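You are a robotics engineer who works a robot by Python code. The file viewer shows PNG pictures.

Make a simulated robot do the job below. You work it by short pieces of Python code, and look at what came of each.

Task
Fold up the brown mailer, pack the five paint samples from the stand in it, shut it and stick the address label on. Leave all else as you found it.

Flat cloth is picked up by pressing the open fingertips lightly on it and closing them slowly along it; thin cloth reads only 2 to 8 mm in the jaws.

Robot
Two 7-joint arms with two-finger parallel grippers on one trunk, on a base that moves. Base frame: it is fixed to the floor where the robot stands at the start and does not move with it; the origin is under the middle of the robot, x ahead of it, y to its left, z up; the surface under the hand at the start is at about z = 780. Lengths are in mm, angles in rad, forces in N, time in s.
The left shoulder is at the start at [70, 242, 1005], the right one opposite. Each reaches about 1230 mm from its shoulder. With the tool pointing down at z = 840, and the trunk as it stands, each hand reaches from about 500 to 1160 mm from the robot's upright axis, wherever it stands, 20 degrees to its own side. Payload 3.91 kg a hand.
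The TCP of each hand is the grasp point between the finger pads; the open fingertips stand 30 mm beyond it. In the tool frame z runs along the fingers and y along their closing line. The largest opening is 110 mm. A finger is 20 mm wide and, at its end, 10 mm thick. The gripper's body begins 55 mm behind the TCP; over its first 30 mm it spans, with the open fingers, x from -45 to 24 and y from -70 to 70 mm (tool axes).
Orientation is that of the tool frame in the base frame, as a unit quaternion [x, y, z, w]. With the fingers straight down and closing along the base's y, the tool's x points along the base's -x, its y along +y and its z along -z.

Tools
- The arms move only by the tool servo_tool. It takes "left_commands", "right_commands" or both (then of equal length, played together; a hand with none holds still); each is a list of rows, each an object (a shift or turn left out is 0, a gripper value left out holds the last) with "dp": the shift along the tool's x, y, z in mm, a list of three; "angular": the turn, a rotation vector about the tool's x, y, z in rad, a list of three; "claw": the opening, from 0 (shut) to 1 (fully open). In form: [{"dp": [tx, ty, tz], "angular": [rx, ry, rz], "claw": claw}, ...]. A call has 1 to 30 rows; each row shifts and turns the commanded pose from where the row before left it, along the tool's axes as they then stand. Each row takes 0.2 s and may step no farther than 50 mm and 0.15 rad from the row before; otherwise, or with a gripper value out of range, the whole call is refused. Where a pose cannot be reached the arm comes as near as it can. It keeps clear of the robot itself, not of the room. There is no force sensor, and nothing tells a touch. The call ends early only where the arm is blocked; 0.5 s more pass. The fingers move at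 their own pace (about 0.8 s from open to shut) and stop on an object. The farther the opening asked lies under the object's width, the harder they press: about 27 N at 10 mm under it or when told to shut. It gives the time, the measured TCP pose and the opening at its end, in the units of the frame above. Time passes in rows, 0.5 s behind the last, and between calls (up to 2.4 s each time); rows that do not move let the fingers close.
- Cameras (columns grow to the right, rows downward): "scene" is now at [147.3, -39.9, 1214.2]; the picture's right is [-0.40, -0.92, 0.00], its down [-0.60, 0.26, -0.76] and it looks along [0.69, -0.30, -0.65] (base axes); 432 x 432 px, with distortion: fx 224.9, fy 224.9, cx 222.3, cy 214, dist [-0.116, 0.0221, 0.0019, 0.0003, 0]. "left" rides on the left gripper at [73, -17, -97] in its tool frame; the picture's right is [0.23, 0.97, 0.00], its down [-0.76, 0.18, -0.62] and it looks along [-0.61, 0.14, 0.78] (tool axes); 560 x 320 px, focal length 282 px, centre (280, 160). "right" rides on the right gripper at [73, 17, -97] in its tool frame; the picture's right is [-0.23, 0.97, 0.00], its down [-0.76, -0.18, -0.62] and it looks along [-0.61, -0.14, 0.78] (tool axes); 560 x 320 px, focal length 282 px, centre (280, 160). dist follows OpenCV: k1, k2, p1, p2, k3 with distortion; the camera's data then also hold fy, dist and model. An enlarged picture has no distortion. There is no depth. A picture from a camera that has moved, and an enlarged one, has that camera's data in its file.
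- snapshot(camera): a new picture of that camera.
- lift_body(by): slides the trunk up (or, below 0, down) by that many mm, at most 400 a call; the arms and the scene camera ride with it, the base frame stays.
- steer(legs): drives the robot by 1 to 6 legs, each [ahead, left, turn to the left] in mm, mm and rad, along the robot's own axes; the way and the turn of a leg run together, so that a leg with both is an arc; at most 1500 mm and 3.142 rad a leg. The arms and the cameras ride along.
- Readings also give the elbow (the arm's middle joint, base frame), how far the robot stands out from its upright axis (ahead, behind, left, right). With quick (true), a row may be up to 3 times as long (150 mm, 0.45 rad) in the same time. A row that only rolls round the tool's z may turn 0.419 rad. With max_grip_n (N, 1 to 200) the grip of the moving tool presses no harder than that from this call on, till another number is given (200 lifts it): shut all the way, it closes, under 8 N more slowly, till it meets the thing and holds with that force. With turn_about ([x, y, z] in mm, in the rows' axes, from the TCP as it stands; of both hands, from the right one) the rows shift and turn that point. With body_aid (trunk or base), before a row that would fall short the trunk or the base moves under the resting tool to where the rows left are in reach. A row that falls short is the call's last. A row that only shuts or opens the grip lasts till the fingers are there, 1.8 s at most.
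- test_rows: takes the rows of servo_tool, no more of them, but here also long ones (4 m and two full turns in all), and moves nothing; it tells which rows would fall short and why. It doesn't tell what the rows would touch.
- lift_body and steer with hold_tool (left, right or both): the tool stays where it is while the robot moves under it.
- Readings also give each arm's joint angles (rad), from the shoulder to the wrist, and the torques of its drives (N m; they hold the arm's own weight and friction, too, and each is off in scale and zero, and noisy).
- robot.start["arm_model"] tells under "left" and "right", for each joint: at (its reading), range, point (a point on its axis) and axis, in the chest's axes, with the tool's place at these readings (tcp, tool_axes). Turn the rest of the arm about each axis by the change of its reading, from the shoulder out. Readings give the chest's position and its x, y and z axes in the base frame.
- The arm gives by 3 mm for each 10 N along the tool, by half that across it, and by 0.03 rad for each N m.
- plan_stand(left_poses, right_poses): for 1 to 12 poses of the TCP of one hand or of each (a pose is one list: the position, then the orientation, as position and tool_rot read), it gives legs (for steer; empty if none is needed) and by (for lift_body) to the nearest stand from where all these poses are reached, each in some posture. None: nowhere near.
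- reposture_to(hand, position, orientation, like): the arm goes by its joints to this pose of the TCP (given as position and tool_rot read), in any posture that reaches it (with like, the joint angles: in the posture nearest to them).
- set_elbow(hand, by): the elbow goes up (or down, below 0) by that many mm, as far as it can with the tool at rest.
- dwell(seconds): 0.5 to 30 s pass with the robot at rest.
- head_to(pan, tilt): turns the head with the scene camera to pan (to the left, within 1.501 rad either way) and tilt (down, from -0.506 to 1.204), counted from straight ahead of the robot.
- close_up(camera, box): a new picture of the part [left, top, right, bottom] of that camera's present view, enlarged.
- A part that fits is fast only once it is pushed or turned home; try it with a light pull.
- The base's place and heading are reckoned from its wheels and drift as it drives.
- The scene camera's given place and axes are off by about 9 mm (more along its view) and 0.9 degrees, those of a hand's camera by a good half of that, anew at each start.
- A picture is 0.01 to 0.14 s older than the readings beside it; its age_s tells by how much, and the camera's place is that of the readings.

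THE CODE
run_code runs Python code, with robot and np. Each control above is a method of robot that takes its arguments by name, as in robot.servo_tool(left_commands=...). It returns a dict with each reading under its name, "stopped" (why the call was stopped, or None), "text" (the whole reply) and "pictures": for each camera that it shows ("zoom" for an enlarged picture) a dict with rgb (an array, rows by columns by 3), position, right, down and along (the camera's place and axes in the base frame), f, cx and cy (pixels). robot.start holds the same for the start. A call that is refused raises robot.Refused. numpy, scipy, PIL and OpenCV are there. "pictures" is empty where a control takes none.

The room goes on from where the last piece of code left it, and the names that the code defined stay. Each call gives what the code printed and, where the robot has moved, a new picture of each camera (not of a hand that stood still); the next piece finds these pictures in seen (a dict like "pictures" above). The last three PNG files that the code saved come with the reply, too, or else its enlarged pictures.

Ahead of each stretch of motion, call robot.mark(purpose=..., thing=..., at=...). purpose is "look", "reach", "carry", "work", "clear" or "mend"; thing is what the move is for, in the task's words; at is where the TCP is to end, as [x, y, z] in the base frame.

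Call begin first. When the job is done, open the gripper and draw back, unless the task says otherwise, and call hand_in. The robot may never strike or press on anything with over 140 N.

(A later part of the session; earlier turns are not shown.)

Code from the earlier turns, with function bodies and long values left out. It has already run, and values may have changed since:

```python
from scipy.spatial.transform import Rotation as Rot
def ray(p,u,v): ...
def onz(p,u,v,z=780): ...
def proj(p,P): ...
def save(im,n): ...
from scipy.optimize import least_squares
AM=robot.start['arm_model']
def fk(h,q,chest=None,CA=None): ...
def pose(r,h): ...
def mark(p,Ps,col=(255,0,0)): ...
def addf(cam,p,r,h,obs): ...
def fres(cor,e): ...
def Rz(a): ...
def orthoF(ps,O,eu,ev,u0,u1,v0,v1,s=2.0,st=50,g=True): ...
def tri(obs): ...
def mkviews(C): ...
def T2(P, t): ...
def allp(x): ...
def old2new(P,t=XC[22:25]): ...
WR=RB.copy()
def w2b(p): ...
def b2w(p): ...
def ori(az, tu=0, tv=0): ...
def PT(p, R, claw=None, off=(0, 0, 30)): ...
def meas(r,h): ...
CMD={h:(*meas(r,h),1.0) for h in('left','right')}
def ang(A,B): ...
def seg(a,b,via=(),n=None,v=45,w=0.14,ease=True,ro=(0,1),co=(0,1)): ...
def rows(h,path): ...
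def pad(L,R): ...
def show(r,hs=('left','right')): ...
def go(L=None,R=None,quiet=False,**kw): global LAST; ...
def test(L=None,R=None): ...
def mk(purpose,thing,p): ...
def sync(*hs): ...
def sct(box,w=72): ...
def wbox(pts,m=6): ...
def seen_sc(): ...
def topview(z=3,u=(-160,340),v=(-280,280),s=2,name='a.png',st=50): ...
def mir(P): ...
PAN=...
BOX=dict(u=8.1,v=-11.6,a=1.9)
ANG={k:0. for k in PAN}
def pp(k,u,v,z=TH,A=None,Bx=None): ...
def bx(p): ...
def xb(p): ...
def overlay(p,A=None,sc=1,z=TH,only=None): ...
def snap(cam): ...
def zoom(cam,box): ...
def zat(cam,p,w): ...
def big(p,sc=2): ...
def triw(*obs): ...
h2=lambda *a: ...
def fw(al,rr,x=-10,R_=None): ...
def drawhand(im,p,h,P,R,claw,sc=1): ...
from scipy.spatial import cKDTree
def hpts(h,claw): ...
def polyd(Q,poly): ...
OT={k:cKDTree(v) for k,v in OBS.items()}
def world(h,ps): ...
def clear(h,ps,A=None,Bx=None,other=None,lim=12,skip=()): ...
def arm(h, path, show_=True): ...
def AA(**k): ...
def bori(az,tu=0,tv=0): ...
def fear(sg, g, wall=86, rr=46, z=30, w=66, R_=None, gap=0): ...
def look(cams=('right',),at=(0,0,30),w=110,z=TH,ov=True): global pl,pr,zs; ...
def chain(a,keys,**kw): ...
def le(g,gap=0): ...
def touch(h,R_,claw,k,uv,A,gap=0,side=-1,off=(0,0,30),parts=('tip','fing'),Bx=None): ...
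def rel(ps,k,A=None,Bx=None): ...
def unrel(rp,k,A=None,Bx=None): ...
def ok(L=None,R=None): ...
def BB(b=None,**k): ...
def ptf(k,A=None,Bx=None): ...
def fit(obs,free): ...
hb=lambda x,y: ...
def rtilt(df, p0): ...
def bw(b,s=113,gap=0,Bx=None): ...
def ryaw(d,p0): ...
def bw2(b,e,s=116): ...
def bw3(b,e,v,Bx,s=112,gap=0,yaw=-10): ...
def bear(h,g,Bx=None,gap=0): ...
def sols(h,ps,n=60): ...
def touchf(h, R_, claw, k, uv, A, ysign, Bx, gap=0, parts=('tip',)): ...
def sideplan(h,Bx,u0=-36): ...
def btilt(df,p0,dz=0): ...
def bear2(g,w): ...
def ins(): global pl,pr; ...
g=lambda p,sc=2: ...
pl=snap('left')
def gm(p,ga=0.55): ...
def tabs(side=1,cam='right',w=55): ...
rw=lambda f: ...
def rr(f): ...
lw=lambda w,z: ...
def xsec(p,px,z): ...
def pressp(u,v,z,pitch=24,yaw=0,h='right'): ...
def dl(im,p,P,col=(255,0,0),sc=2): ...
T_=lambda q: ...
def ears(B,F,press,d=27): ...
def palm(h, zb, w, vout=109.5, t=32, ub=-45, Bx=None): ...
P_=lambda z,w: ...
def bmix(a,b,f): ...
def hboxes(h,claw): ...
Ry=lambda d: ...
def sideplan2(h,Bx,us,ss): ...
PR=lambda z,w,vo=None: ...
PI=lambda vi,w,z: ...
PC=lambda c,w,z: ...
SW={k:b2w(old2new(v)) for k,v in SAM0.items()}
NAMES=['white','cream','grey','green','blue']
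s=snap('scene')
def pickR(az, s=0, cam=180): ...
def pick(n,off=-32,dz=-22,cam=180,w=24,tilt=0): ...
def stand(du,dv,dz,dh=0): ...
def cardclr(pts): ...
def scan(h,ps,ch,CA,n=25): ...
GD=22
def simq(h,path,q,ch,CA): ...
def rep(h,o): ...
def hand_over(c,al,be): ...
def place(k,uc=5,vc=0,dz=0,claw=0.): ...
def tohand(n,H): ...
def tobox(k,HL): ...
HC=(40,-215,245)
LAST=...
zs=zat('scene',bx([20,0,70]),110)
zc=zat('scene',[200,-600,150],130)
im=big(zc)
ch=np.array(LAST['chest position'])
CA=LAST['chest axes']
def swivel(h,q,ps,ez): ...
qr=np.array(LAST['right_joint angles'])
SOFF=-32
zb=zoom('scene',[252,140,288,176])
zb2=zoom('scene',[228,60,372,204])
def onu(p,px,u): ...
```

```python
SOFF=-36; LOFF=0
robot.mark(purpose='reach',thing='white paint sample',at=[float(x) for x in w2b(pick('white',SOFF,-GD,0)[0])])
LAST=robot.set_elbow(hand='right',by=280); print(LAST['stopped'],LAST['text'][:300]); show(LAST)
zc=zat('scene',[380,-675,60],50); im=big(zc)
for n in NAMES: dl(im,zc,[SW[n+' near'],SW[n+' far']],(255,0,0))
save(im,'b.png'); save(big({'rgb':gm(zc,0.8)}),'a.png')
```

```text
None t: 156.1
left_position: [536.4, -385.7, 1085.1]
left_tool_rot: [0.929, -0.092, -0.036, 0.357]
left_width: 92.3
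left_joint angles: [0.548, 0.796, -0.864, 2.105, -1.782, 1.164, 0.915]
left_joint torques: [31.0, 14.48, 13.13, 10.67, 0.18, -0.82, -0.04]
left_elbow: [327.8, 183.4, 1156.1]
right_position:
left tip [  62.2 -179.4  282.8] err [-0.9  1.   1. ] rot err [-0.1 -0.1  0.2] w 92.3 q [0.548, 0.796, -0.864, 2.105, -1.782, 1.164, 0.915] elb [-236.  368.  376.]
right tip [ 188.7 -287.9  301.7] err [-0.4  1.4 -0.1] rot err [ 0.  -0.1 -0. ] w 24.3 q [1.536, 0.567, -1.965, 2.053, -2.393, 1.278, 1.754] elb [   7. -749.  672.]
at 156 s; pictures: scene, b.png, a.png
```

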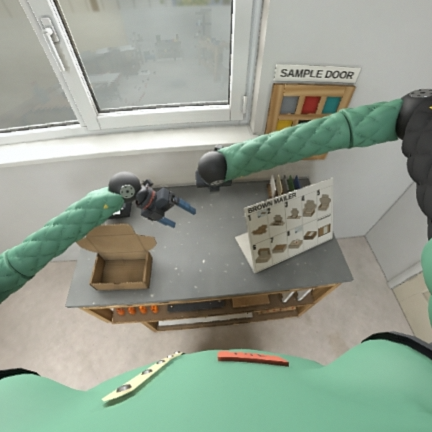

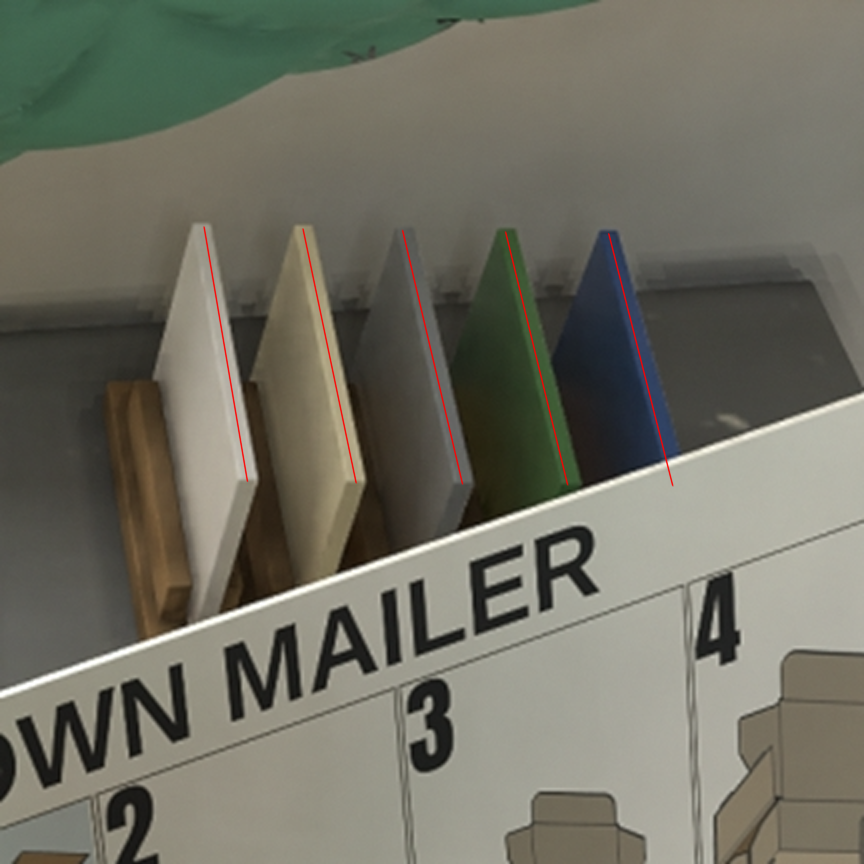

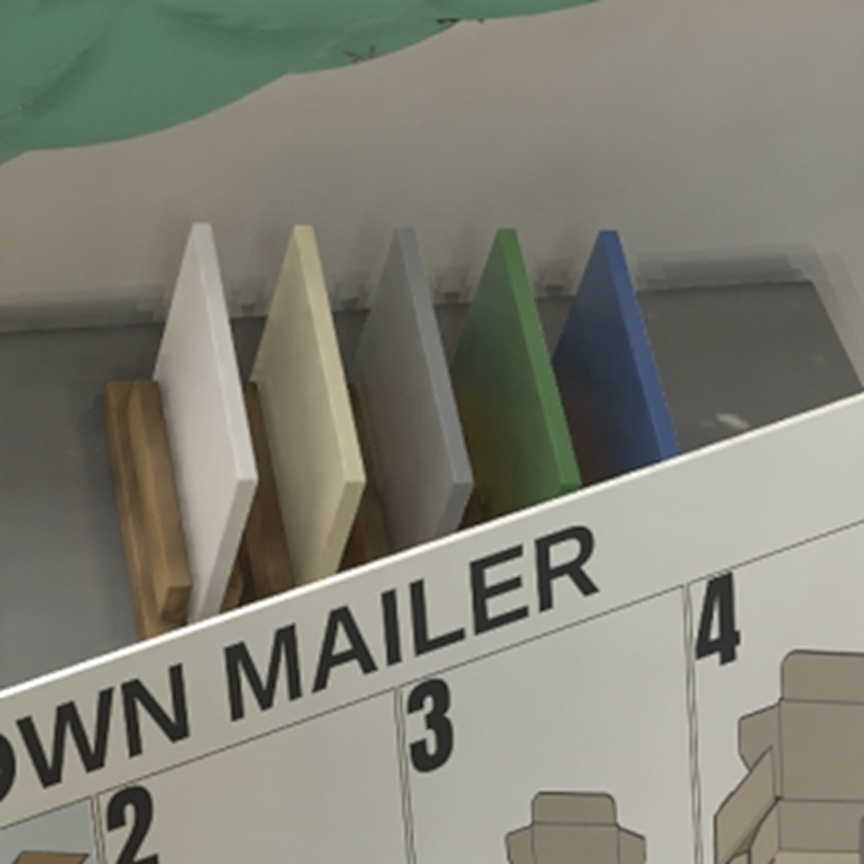

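```python
px={'white':((247,481),(202,224)),'cream':((355,483),(304,226)),'grey':((463,485),(405,228)),'green':((571,486),(506,229)),'blue':((679,487),(608,231))}
for n,(a,b) in px.items():
    A_,B_=b2w(onz(zc,*h2(*a),866)),b2w(onz(zc,*h2(*b),866)); d=B_-A_
    print(n,A_.round(1),B_.round(1),np.linalg.norm(d).round(1),np.degrees(np.arctan2(d[1],d[0])).round(1)); SW[n+' near'],SW[n+' far']=A_,B_
def boxpts(lo,hi,st=8):
    g_=[np.linspace(a,b,max(2,int((b-a)/st)+1)) for a,b in zip(lo,hi)]; G=np.stack(np.meshgrid(*g_,indexing='ij'),-1)
    m=np.ones(G.shape[:3],bool); m[1:-1,1:-1,1:-1]=False; return G[m]
OT['board']=cKDTree(boxpts([480,-900,140],[500,-545,650])); OT['sill']=cKDTree(boxpts([462,-535,245],[500,400,295]))
def pick(n,off=None,dz=None,w=24):
    off=SOFF if off is None else off; dz=-GD if dz is None else dz
    a,b=SW[n+' near'],SW[n+' far']; d=np.array([np.cos(np.radians(SAZ)),np.sin(np.radians(SAZ)),0])
    c=(a+b)/2; c[2]=STOP; return PT(c+d*off+[0,0,dz],Rz(np.radians(SAZ))@ori(0),w/110)
SAZ=-6.6; STOP=86
p0=pick('white'); hv=(p0[0]+[0,0,55],p0[1],p0[2])
Rp=seg(CMD['right'],hv,via=[np.array([300,-440,340]),hv[0]+[-5,5,110]],v=48,ro=(0,0.7))
o=simq('right',Rp+[p0],np.array(LAST['right_joint angles']),ch,CA); rep('right',o)
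for ps in Rp+[p0]: print((ps[0]+ps[1][:,2]*30).round(),clear('right',ps,ANG,BOX,other=CMD['left']))
print(ok(None,Rp))
```

```text
white [ 343.6 -604.5   86. ] [ 453.1 -617.8   86. ] 110.3 -6.9
cream [ 339.8 -636.4   86. ] [ 449.3 -649.7   86. ] 110.3 -6.9
grey [ 336.  -668.3   86. ] [ 445.5 -681.3   86. ] 110.3 -6.8
green [ 332.6 -700.3   86. ] [ 442.1 -713.    86. ] 110.3 -6.6
blue [ 329.2 -732.3   86. ] [ 438.3 -744.9   86. ] 109.8 -6.6
right err 0.0 card 62 margins [1.41 0.99 0.6  0.5  0.52 0.77 1.3 ] q end [ 1.26  0.62 -1.9   1.06 -1.55  1.01  0.59] elb end [ -29. -767.  551.]
[ 198. -301.  302.] {}
[ 215. -324.  302.] {}
[ 239. -361.  299.] {}
[ 262. -397.  293.] {}
[ 283. -435.  283.] {}
[ 302. -472.  269.] {}
[ 319. -508.  251.] {}
[ 333. -543.  228.] {}
[ 347. -573.  199.] {'board': ('cam', 35)}
[ 358. -597.  162.] {'board': ('cam', 25)}
[ 362. -605.  134.] {'board': ('cam', 21)}
[ 363. -607.  119.] {'board': ('cam', 20)}
[ 363. -607.   64.] {'board': ('cam', 20)}
12 rows: every row is in reach
True
at 156 s; pictures: scene
```

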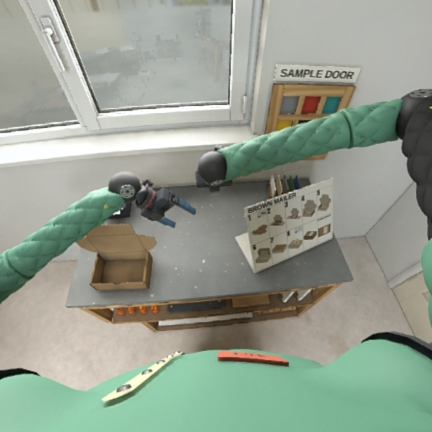

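```python
mk('reach','white paint sample',p0)
go(R=Rp)
def cardnow():
    pts=fk('right',np.array(LAST['right_joint angles']),np.array(LAST['chest position']),LAST['chest axes'])[2]; return round(cardclr(pts))
print('card',cardnow())
pr=snap('right'); im=big({'rgb':gm(pr,0.8)})
for n in NAMES: dl(im,pr,[SW[n+' near'],SW[n+' far']],(255,0,0))
save(im,'b.png'); zc=zat('scene',[360,-630,170],80); save(big(zc),'a.png')
```

```text
left tip [  62.6 -181.4  281.9] err [-0.5 -1.1  0.1] rot err [ 0.  -0.1  0. ] w 92.3 q [0.548, 0.796, -0.864, 2.108, -1.78, 1.164, 0.916] elb [-238.  366.  373.]
right tip [ 360.9 -607.   119.8] err [-1.8  0.1  0.8] rot err [-0.1 -0.1  0.1] w 24.3 q [1.358, 0.679, -1.927, 1.201, -1.562, 1.045, 0.661] elb [ -40. -798.  595.]
card 113
at 159 s; pictures: scene, right, b.png, a.png
```

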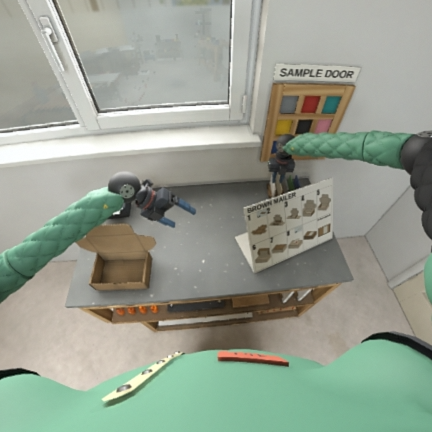

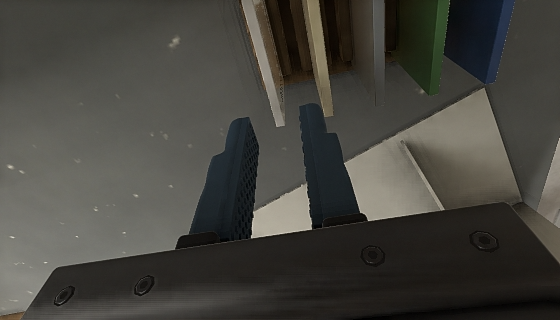

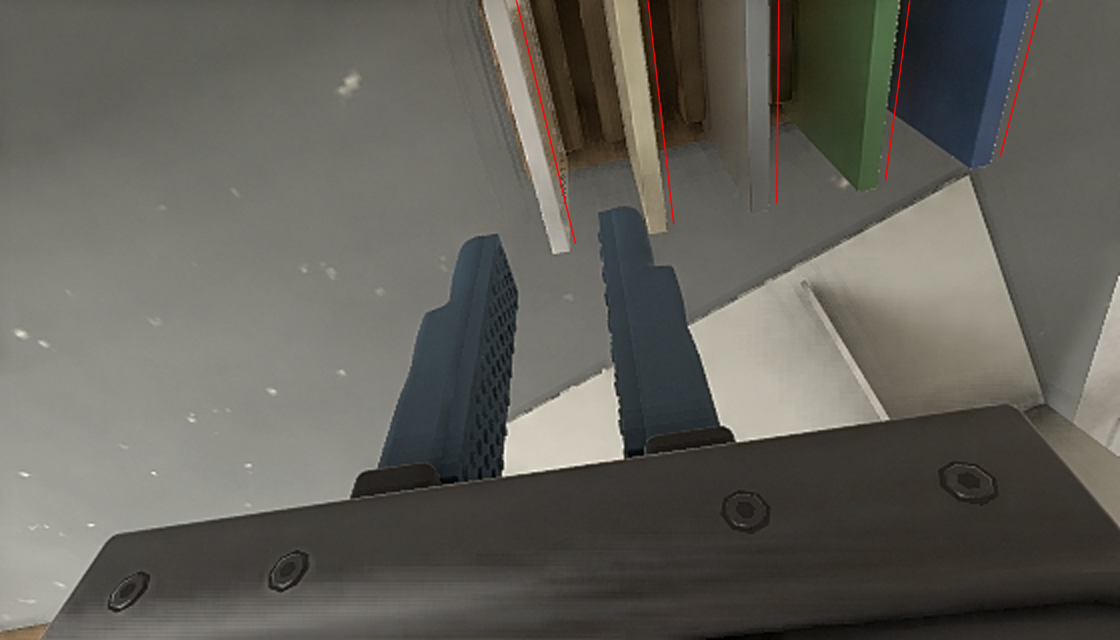

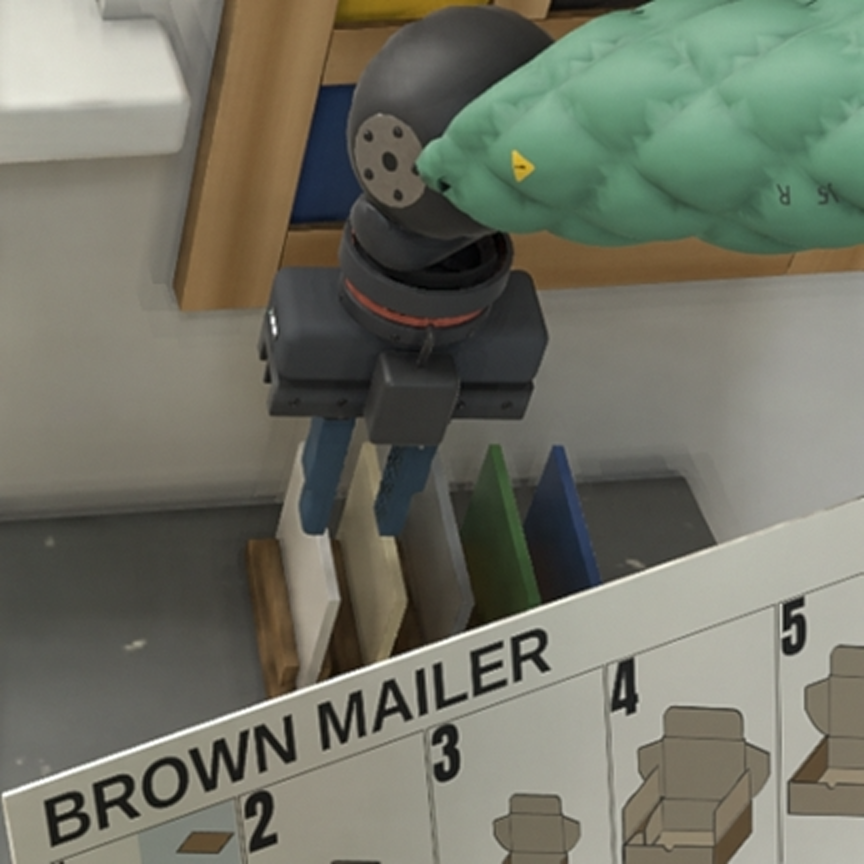

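```python
npx={'white':(561,253),'cream':(657,232),'grey':(760,210),'green':(869,190),'blue':(982,165)}
fpx={'white':(496,0),'cream':(624,0),'grey':(757,0),'green':(886,0),'blue':(1016,0)}
for z in(84,86,88):
    P=np.array([b2w(onz(pr,*h2(*npx[n]),780+z)) for n in NAMES]); Q=np.array([b2w(onz(pr,*h2(*fpx[n]),780+z)) for n in NAMES])
    print(z,P[:,:2].round(1).tolist(),'pitch',np.linalg.norm(P[-1]-P[0])/4,np.degrees(np.arctan2(*(Q-P)[:,[1,0]].T)).round(1))
print(np.linalg.norm(SW['blue near']-SW['white near'])/4)
zr=zat('right',SW['cream near'],170); save(big({'rgb':gm(zr,0.7)}),'a.png')
```

```text
84 [[340.8, -598.5], [337.6, -630.7], [334.2, -663.4], [329.7, -696.3], [326.7, -728.6]] pitch 32.72677923716784 [-7.3 -6.7 -6.6 -5.3 -4.7]
86 [[341.9, -598.9], [338.8, -630.7], [335.5, -663.0], [331.0, -695.5], [328.0, -727.4]] pitch 32.323559047357875 [-7.3 -6.7 -6.6 -5.3 -4.7]
88 [[343.1, -599.3], [340.0, -630.7], [336.7, -662.6], [332.3, -694.7], [329.3, -726.2]] pitch 31.920338857548046 [-7.3 -6.7 -6.6 -5.3 -4.7]
32.14526937798195
at 159 s; pictures: a.png
```

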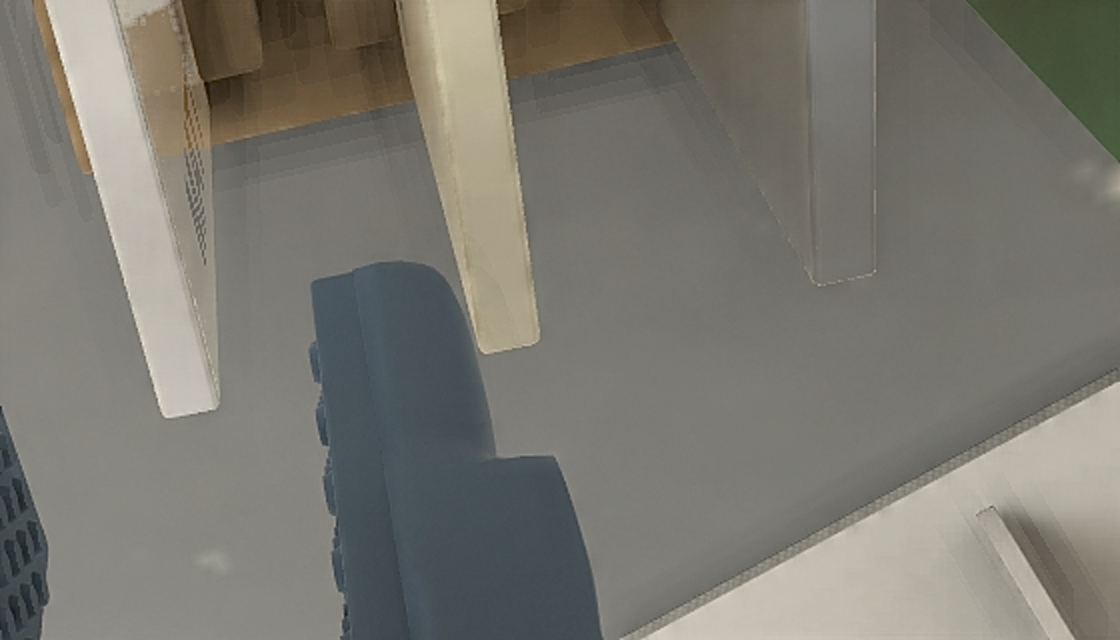

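```python
m=meas(LAST,'right'); print('scene sees tip at',proj(zc,w2b(m[0]+m[1]@[-9,0,30]))*2,'(seen about 350,534)')
SAZ=-6.7; STOP=86.5; dS=np.array([np.cos(np.radians(SAZ)),np.sin(np.radians(SAZ)),0])
for n in NAMES:
    SW[n+' near']=b2w(onz(pr,*h2(*npx[n]),780+STOP)); SW[n+' far']=SW[n+' near']+dS*110
p0=pick('white'); pc=(p0[0],p0[1],0.); up=(p0[0]+[0,0,45],p0[1],0.)
Rp=seg(CMD['right'],p0,via=[p0[0]+[0,0,45]],n=4)+[p0,pc,pc,pc]+seg(pc,up,n=3)
mk('reach','white paint sample',p0)
if ok(None,Rp): go(R=Rp,max_grip_n=200)
print('card',cardnow())
pr=snap('right'); save(big({'rgb':gm(pr,0.7)}),'b.png'); zc=zat('scene',[360,-630,130],70); save(big(zc),'a.png')
```

```text
scene sees tip at [[347.68 538.89]] (seen about 350,534)
11 rows: every row is in reach
left tip [  62.3 -181.3  282.1] err [-0.9 -1.   0.3] rot err [ 0.  -0.1  0.1] w 92.3 q [0.546, 0.796, -0.864, 2.107, -1.78, 1.162, 0.916] elb [-238.  366.  373.]
right tip [ 360.1 -599.4  109.1] err [-1.   1.8 -0.4] rot err [0.  0.  0.1] w 5.2 q [1.346, 0.665, -1.934, 1.19, -1.56, 1.031, 0.667] elb [ -39. -795.  591.]
card 104
at 163 s; pictures: scene, right, b.png, a.png
```

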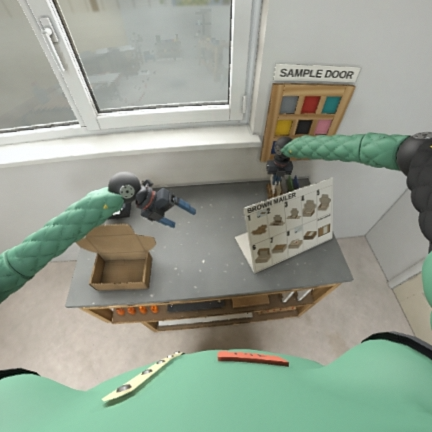

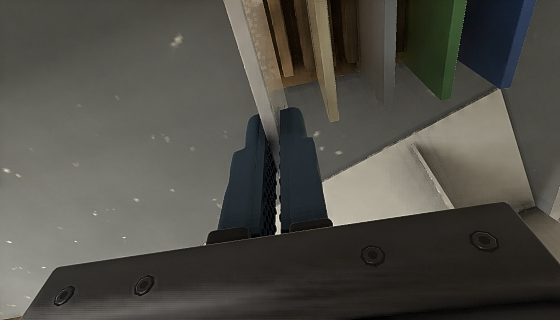

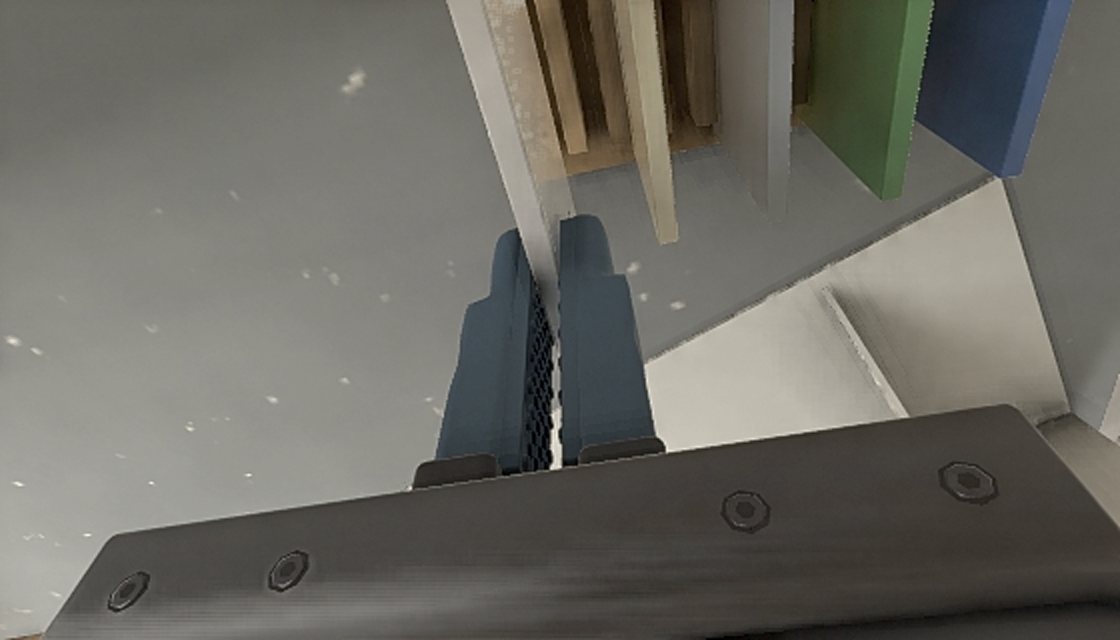

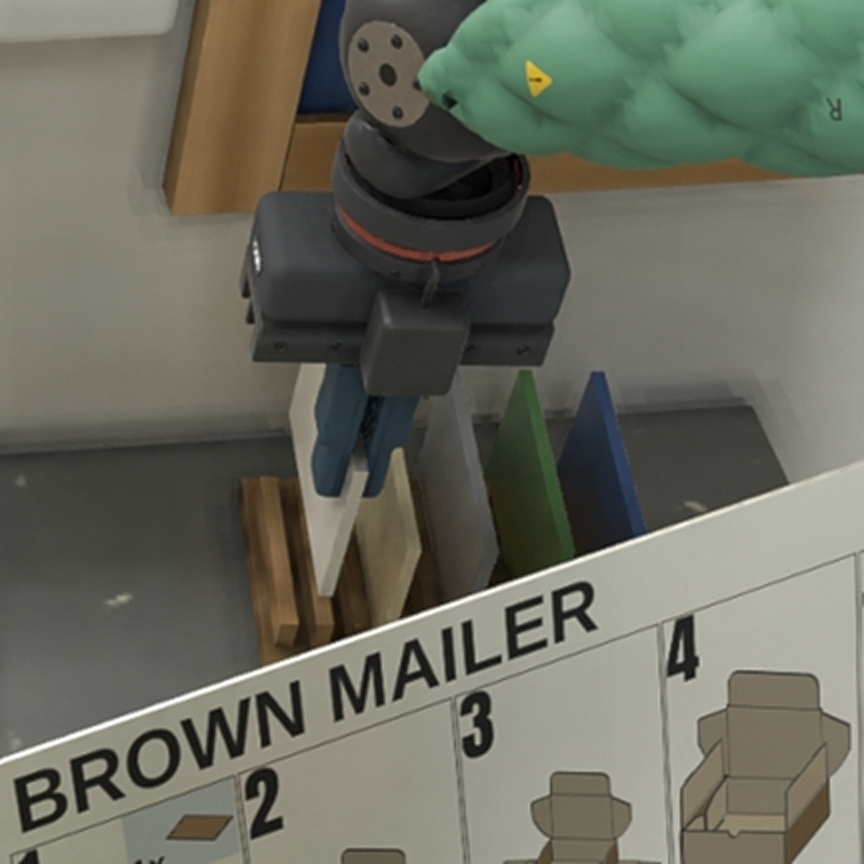

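```python
H,HL=hand_over(HC,88,42)
Lready=(HL[0]-HL[1][:,2]*35,HL[1],92/110)
def carry(a):
    return seg(a,H,via=[a[0]+[-15,25,100],np.array([250,-380,310])],v=49,w=0.148,ro=(0.25,1))
def samppts(ps):
    P=np.array([[x,0,z] for x in np.linspace(-55-SOFF,55-SOFF,6) for z in np.linspace(30-GD,105-GD,5)]); return ps[0]+P@ps[1].T
def chkR(Rp,other,hold=True):
    w={}
    for ps in Rp:
        c=clear('right',ps,ANG,BOX,other=other)
        for k,v in c.items(): w[k]=min(w.get(k,99),v[1])
        if hold:
            for k,T in OT.items(): w['s-'+k]=min(w.get('s-'+k,999),round(T.query(samppts(ps))[0].min()))
    print(w); rep('right',simq('right',Rp,np.array(LAST['right_joint angles']),np.array(LAST['chest position']),LAST['chest axes']))
Rp=carry(CMD['right']); Lp=[CMD['left']]*(len(Rp)-4)+seg(CMD['left'],Lready,n=4)
print(len(Rp)); chkR(Rp,Lready)
Y=world('left',Lready)[0]; print('sample-left',min(cKDTree(Y).query(samppts(ps))[0].min() for ps in Rp))
mk('carry','white paint sample',H)
if ok(Lp,Rp): go(L=Lp,R=Rp)
def sampview():
    global pl,pr,zc
    m=meas(LAST,'right'); P=[m[0]+m[1]@[x,-3,z] for x,z in[(-55-SOFF,30-GD),(55-SOFF,30-GD),(55-SOFF,105-GD),(-55-SOFF,105-GD),(-55-SOFF,30-GD)]]
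    pl=snap('left'); im=big({'rgb':gm(pl,0.8)}); dl(im,pl,P); save(im,'b.png')
    zc=zat('scene',HC,70); im=big(zc); dl(im,zc,P); save(im,'a.png')
sampview()
```

```text
14
{'board': 24, 's-card': 58, 's-disp': 390, 's-board': 32, 's-sill': 64, 'card': 36, 'hand': 18}
right err 0.0 card 109 margins [1.5  1.06 0.62 0.36 0.96 0.89 1.67] q end [ 1.18  0.82 -1.78  2.15 -1.91  0.49  1.34] elb end [-105. -857.  545.]
sample-left 31.252039933418686
14 rows: every row is in reach
left tip [  40.7 -195.   268.7] err [ 0.  -0.   1.4] rot err [-0.  -0.1  0. ] w 92.3 q [0.517, 0.784, -0.887, 2.128, -1.833, 1.143, 0.939] elb [-247.  361.  368.]
right tip [   2.6 -225.7  255.8] err [-0.9 -0.5  0.5] rot err [0.  0.2 0.1] w 5.2 q [1.183, 0.824, -1.791, 2.166, -1.929, 0.49, 1.358] elb [-108. -860.  548.]
at 166 s; pictures: scene, right, left, b.png, a.png
```

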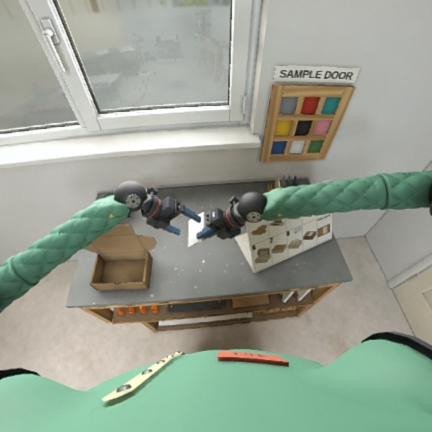

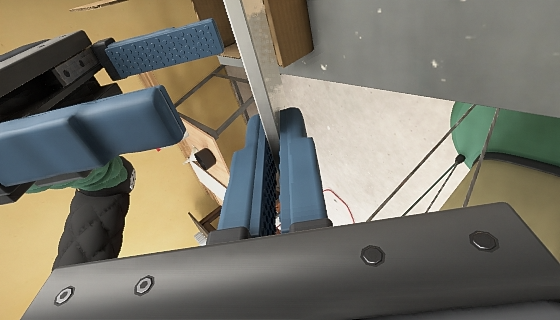

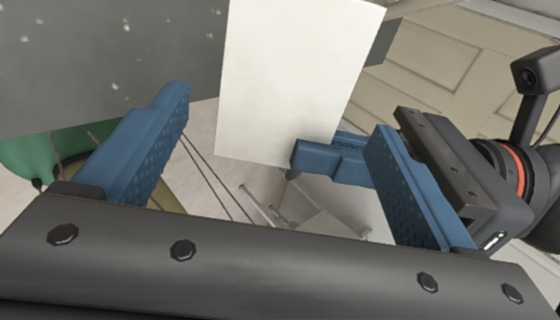

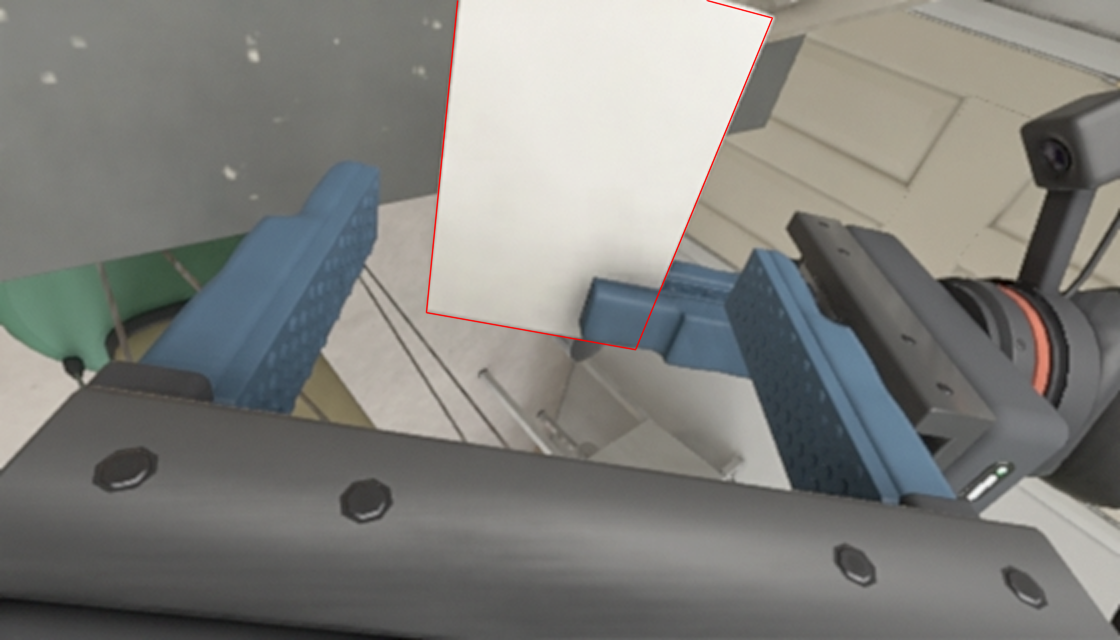

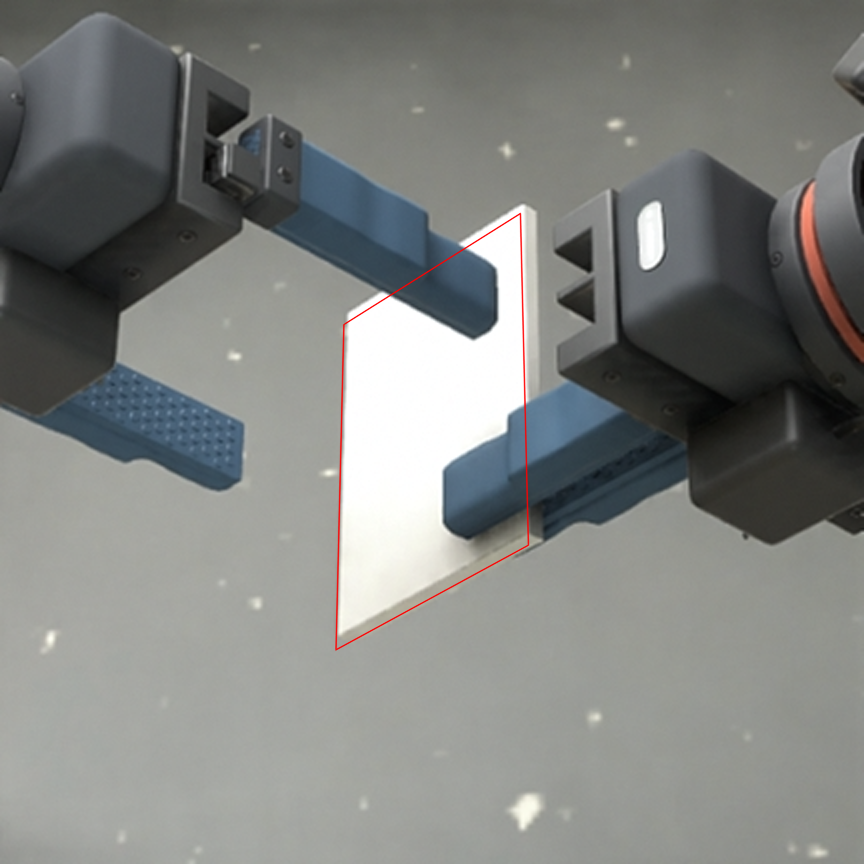

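```python
HL=(HL[0]-HL[1][:,2]*0.5,HL[1],HL[2]); GL=67/110; WO_=90/110
def place(k,uc=5,vc=0,claw=GL): return PT(bx([uc,vc-LOFF,3+6*k+1.]),bori(-90),claw)
def tobox(k):
    pl_=place(k); top=(np.r_[pl_[0][:2],30+82],pl_[1],GL)
    return seg((HL[0],HL[1],GL),top,via=[HL[0]+[-45,110,20],top[0]+[-15,-25,75]],v=49,w=0.148,ro=(0,0.88)),top,pl_
def tostand(n,a):
    p0=pick(n); hv=(p0[0]+[0,0,45],p0[1],p0[2])
    return seg(a,hv,via=[np.array([250,-380,310]),hv[0]+[-15,15,130]],v=49,w=0.148,ro=(0,0.7)),hv,p0
def sampL(ps):
    P=np.array([[x,y,26] for x in np.linspace(-55,55,8) for y in np.linspace(-37.5,37.5,6)]); return ps[0]+P@ps[1].T
def chkL(Lp,Rp=None,hold=True):
    w={}
    for i,ps in enumerate(Lp):
        for k,v in clear('left',(ps[0],ps[1],max(ps[2],75/110)),ANG,BOX,other=Rp[min(i,len(Rp)-1)] if Rp else None,lim=20).items(): w[k]=min(w.get(k,99),v[1])
        if hold:
            X=sampL(ps)
            for k in('F','B','L','Dr','Sr','Ir','T'):
                R_,t=ptf(k); Q=(X-t)@R_; d=(np.hypot(polyd(Q[:,:2],PAN[k][2]),Q[:,2]-1.5)-1.5).min()
                if d<30: w['s-'+k]=min(w.get('s-'+k,99),round(d))
    print(w); rep('left',simq('left',Lp,np.array(LAST['left_joint angles']),np.array(LAST['chest position']),LAST['chest axes']))
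def swap(k,nxt):
    HLc=(HL[0],HL[1],GL); Ho=(H[0],H[1],24/110); Hb=(H[0]-H[1][:,2]*34,H[1],24/110)
    Lp=seg(CMD['left'],HL,n=2,ease=False)+[HLc]*3+[HLc]*3; Rp=[H]*5+[Ho,Ho,Hb]
    P,top,pl_=tobox(k); Lp+=P
    if nxt: Rp+=tostand(nxt,Hb)[0]
    return Lp,Rp
Lp,Rp=swap(0,'cream'); print(len(Lp),len(Rp)); chkL(Lp,Rp); chkR(Rp,None,False); print(ok(Lp,Rp))
```

```text
24 22
{'hand': 12, 'T': 4.2, 's-Dr': 15, 'L': 5.4, 's-L': 21, 'B': 16.6, 's-B': 26}
left err 0.0 card 311 margins [1.66 1.13 1.34 0.4  0.66 0.62 2.07] q end [ 0.59  1.08 -1.23  1.98 -2.2   1.26 -0.68] elb end [-292.  462.  474.]
{'card': 35, 'board': 25}
right err 0.0 card 93 margins [1.49 1.08 0.63 0.33 0.96 0.88 1.67] q end [ 1.32  0.68 -1.92  1.13 -1.54  1.03  0.59] elb end [ -41. -796.  584.]
24 rows: every row is in reach
True
at 166 s; pictures: scene
```

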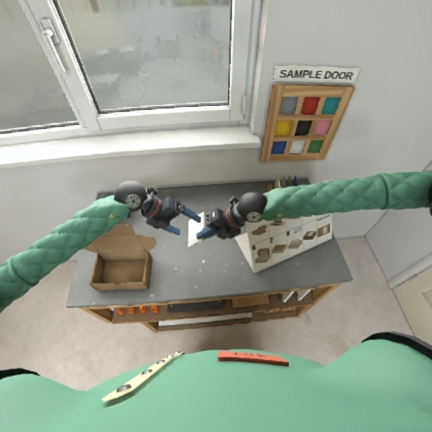

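```python
def place(k,uc=1,vc=0,claw=GL): return PT(bx([uc,vc-LOFF,3+6*k+1.]),bori(-90),claw)
def tobox(k):
    pl_=place(k); top=(np.r_[pl_[0][:2],30+82],pl_[1],GL)
    return seg((HL[0],HL[1],GL),top,via=[HL[0]+[-75,110,20],top[0]+[-25,-25,75]],v=49,w=0.148,ro=(0,0.88)),top,pl_
Lp,Rp=swap(0,'cream'); print(len(Lp),len(Rp)); chkL(Lp,Rp); print(clear('left',place(0,claw=86/110),ANG,BOX,lim=20))
mk('reach','white paint sample (hand-over)',HL)
go(L=Lp[:5])
zc=zat('scene',HC,60); save(big(zc),'a.png'); pr=snap('right'); save(big({'rgb':gm(pr,0.8)}),'b.png')
```

```text
24 22
{'hand': 11, 'T': 10.2, 'L': 9.4, 's-L': 25, 'B': 19.5, 's-B': 30}
left err 0.0 card 311 margins [1.66 1.13 1.34 0.37 0.66 0.63 2.07] q end [ 0.58  1.09 -1.23  1.99 -2.2   1.26 -0.68] elb end [-294.  463.  475.]
{'base': ('tip', 1.2), 'F': ('fing', 9.2), 'B': ('fing', 3.9), 'L': ('fing', 3.9), 'T': ('wrist', 13.8), 'table': ('tip', 4.0)}
left tip [  38.  -219.7  242.3] err [-1.9 -1.7  0.6] rot err [-0.   0.1  0.1] w 74.2 q [0.504, 0.737, -0.918, 2.094, -1.885, 1.127, 0.944] elb [-241.  338.  349.]
right tip [   2.7 -225.5  255.7] err [-0.7 -0.3  0.4] rot err [0.  0.2 0.2] w 5.2 q [1.183, 0.824, -1.791, 2.166, -1.927, 0.49, 1.356] elb [-108. -860.  548.]
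at 168 s; pictures: scene, left, a.png, b.png
```

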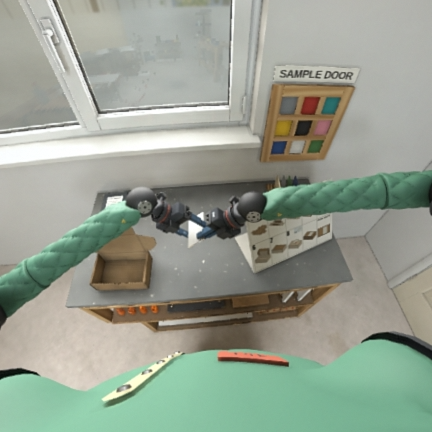

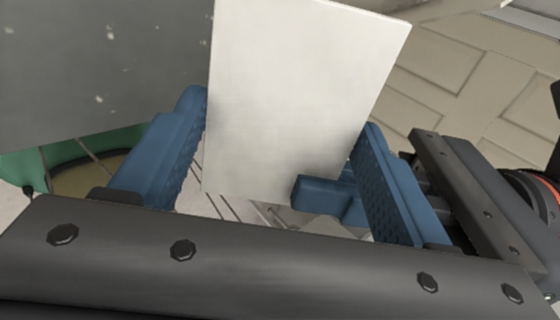

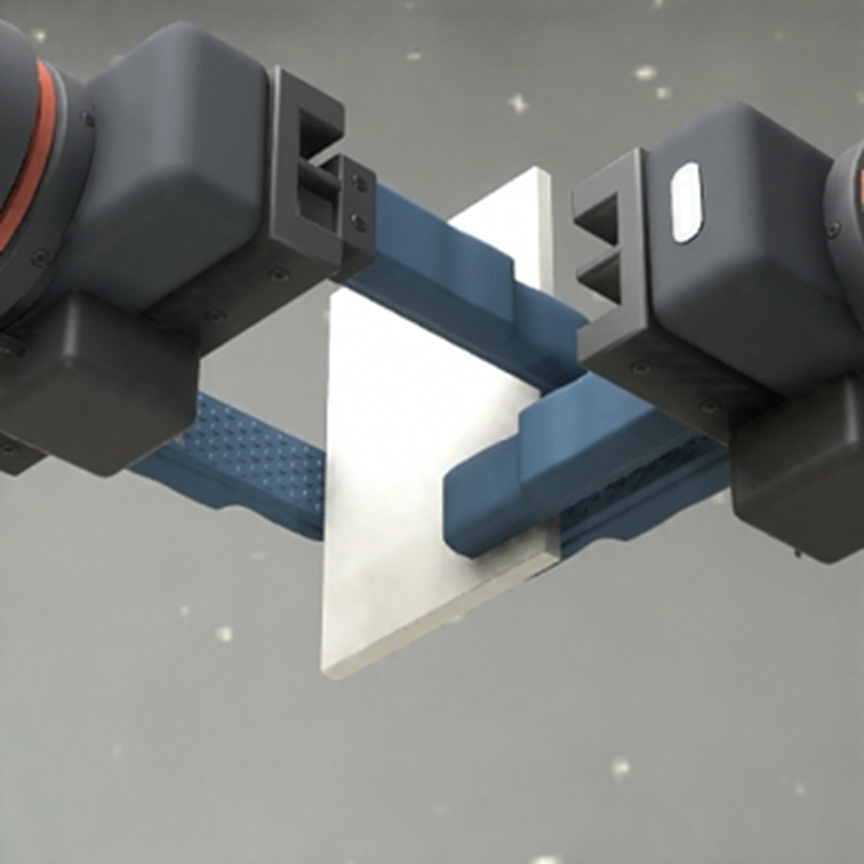

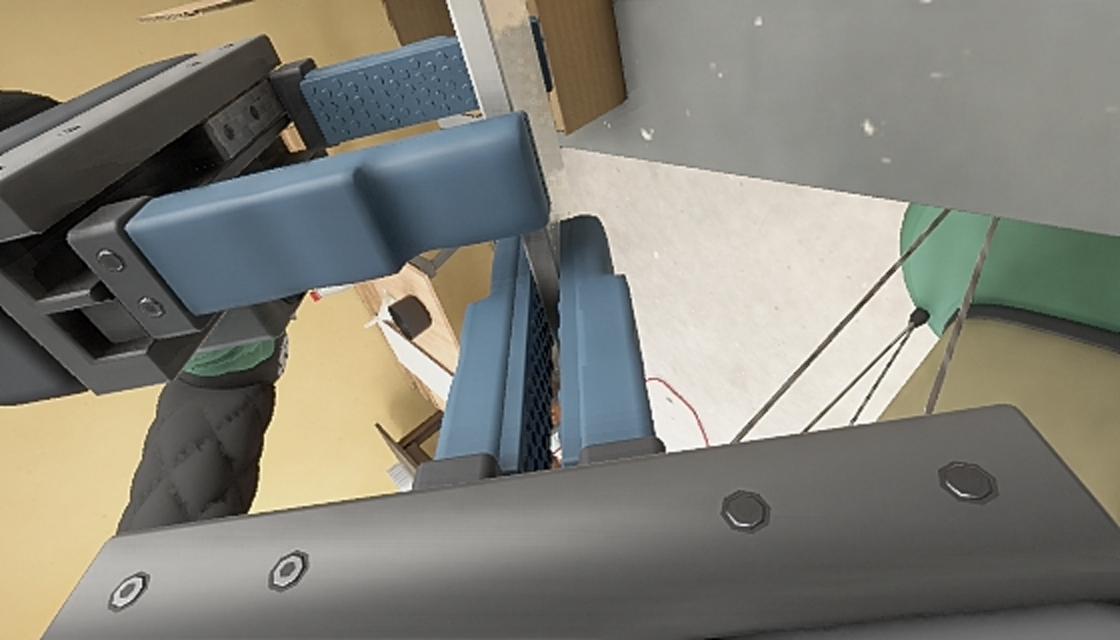

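```python
mk('carry','white paint sample',place(0))
if ok(Lp[5:],Rp[5:]): go(L=Lp[5:],R=Rp[5:])
print('card',cardnow())
def views(n):
    global pl,pr,zs
    pl=snap('left'); pr=snap('right'); a=overlay({**pl,'rgb':gm(pl,0.8)},sc=2,only=('base','F','B','Il','Ir')); b=big({'rgb':gm(pr,0.7)})
    if n: dl(b,pr,[SW[n+' near'],SW[n+' far']])
    save(np.vstack([a,b]),'b.png'); zs=zat('scene',bx([0,0,50]),90); save(big(zs),'a.png')
views('cream')
```

```text
19 rows: every row is in reach
left tip [ 11.  105.8  82.5] err [0.8 0.6 0.5] rot err [-0.2 -0.2  0.1] w 74.2 q [0.567, 1.098, -1.204, 2.012, -2.211, 1.264, -0.668] elb [-306.  465.  477.]
right tip [ 355.9 -632.6  109.5] err [-2.1  0.3 -0. ] rot err [-0.1 -0.  -0.1] w 23.7 q [1.346, 0.696, -1.941, 1.18, -1.546, 1.023, 0.625] elb [ -50. -807.  594.]
card 97
at 173 s; pictures: scene, right, left, b.png, a.png
```

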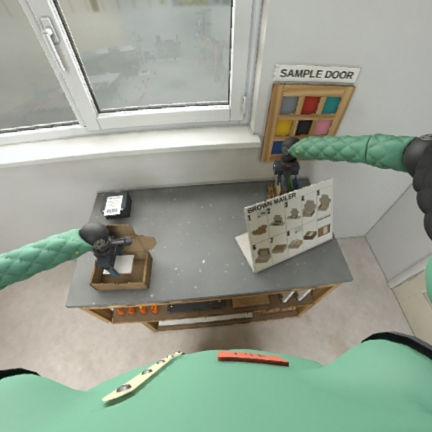

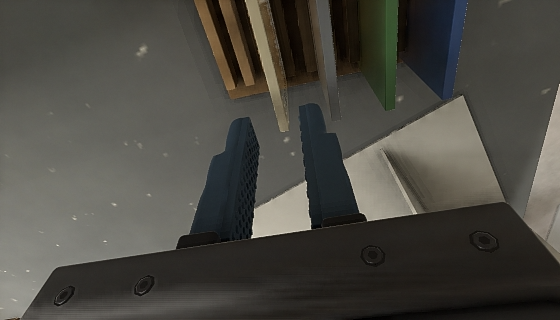

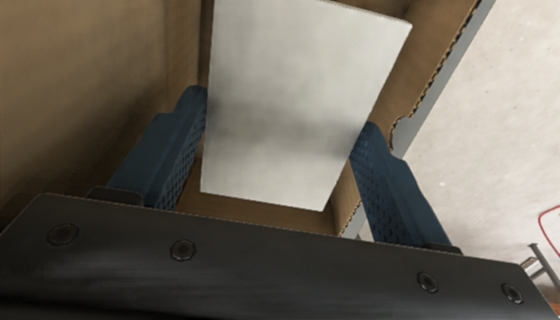

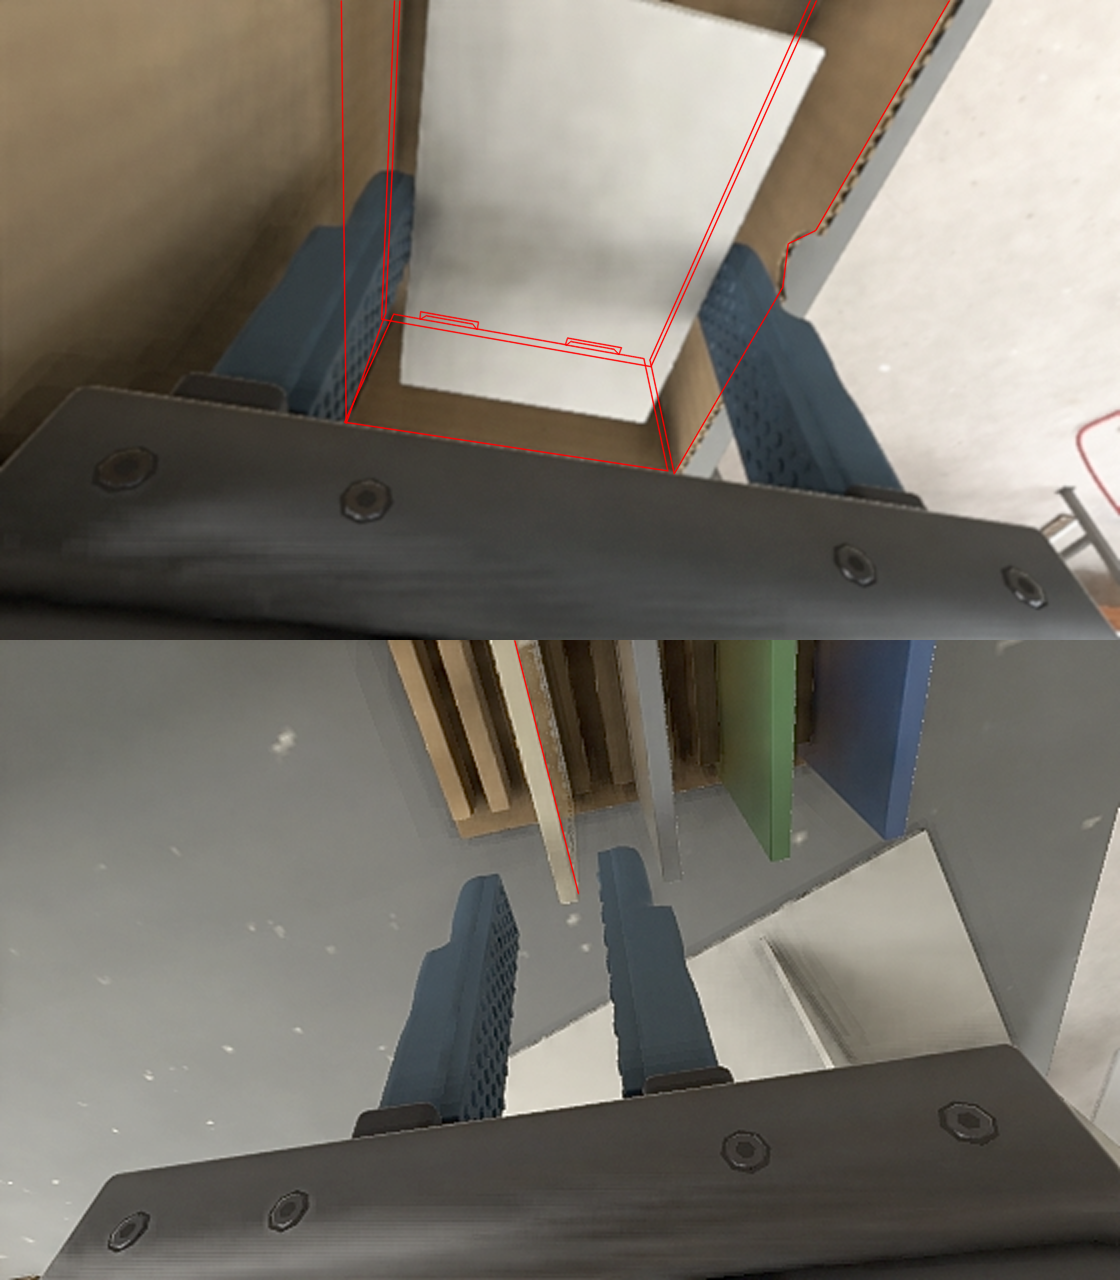

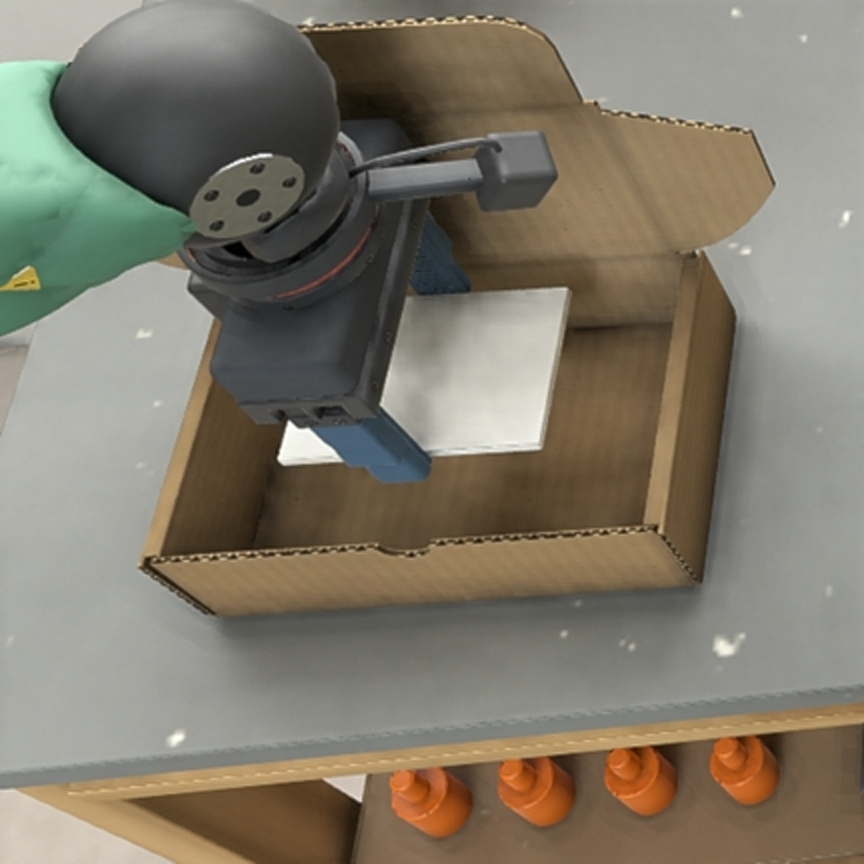

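```python
def updS(px):
    for n,q in px.items():
        P=b2w(onz(pr,*hb(*q),780+STOP)); print(n,(P-SW[n+' near']).round(1)); SW[n+' near']=P; SW[n+' far']=P+dS*110
updS({'cream':(569,903),'grey':(672,880),'green':(780,859),'blue':(895,838)})
print('card corner now',b2w(onz(pr,*hb(926,830),782)).round(1),'before',b2w(onz(zr,0,0,782)).round(1) if False else '')
HL=(HL[0]-HL[1][:,2]*1.3,HL[1],HL[2]); Lready=(HL[0]-HL[1][:,2]*35,HL[1],92/110)
def cycle(k,n):
    # left lays sample k and returns; right picks n and brings it to the hand-over
    pl_=place(k); po=(pl_[0],pl_[1],85/110); top=(np.r_[pl_[0][:2],30+82],pl_[1],85/110)
    Lp=seg(CMD['left'],pl_,n=4)+[po,po]+seg(po,top,n=2,ease=False); Rp=None
    if n:
        Lp+=seg(top,Lready,via=[top[0]+[-25,-25,75],HL[0]+[-75,130,45]],v=49,w=0.148,ro=(0.12,1),ease=False)
        p0=pick(n); pc=(p0[0],p0[1],0.); up=(p0[0]+[0,0,30],p0[1],0.)
        Rp=seg(CMD['right'],p0,via=[p0[0]+[0,0,40]],n=3)+[p0,pc,pc,pc,(p0[0]+[0,0,10],p0[1],0.),up]+carry(up)
    return Lp,Rp
Lp,Rp=cycle(0,'cream'); print(len(Lp),len(Rp)); Lq,Rq=pad(Lp,Rp); chkL(Lq,Rq,False); chkR(Rq,None)
print('sample-left',min(cKDTree(world('left',a)[0]).query(samppts(b))[0].min() for a,b in zip(Lq,Rq)))
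```

```text
cream [-2.1  3.9  0. ]
grey [-1.8  3.9  0. ]
green [-1.3  4.5  0. ]
blue [-2.8  4.2  0. ]
card corner now [ 266.9 -773.5    2. ] before 
22 23
{'B': 4.5, 'L': 4.5, 'T': 10.2, 'F': 9.7, 'base': 1.2, 'table': 4.0, 'hand': 20}
left err 0.0 card 344 margins [1.67 1.18 1.32 0.35 0.6  0.62 2.07] q end [ 0.53  0.78 -0.9   2.11 -1.82  1.14  0.94] elb end [-236.  362.  365.]
{'board': 26, 's-card': 53, 's-disp': 390, 's-board': 38, 's-sill': 73, 'card': 34}
right err 0.0 card 59 margins [1.51 1.04 0.61 0.36 0.96 0.91 1.67] q end [ 1.18  0.82 -1.79  2.15 -1.9   0.49  1.33] elb end [-105. -857.  547.]
sample-left 32.983783894513884
at 173 s; pictures: none, as the robot has not moved
```

```python
zc=zat('scene',[380,-675,60],50); im=big({'rgb':gm(zc,0.8)})
dl(im,zc,[[329.2,-732.3,86],[438.3,-744.9,86]]); dl(im,zc,[[332.6,-700.3,86],[442.1,-713,86]]); dl(im,zc,[[105,-392,263],[232,-792,263]]); save(im,'a.png')
```

```text
at 173 s; pictures: a.png
```

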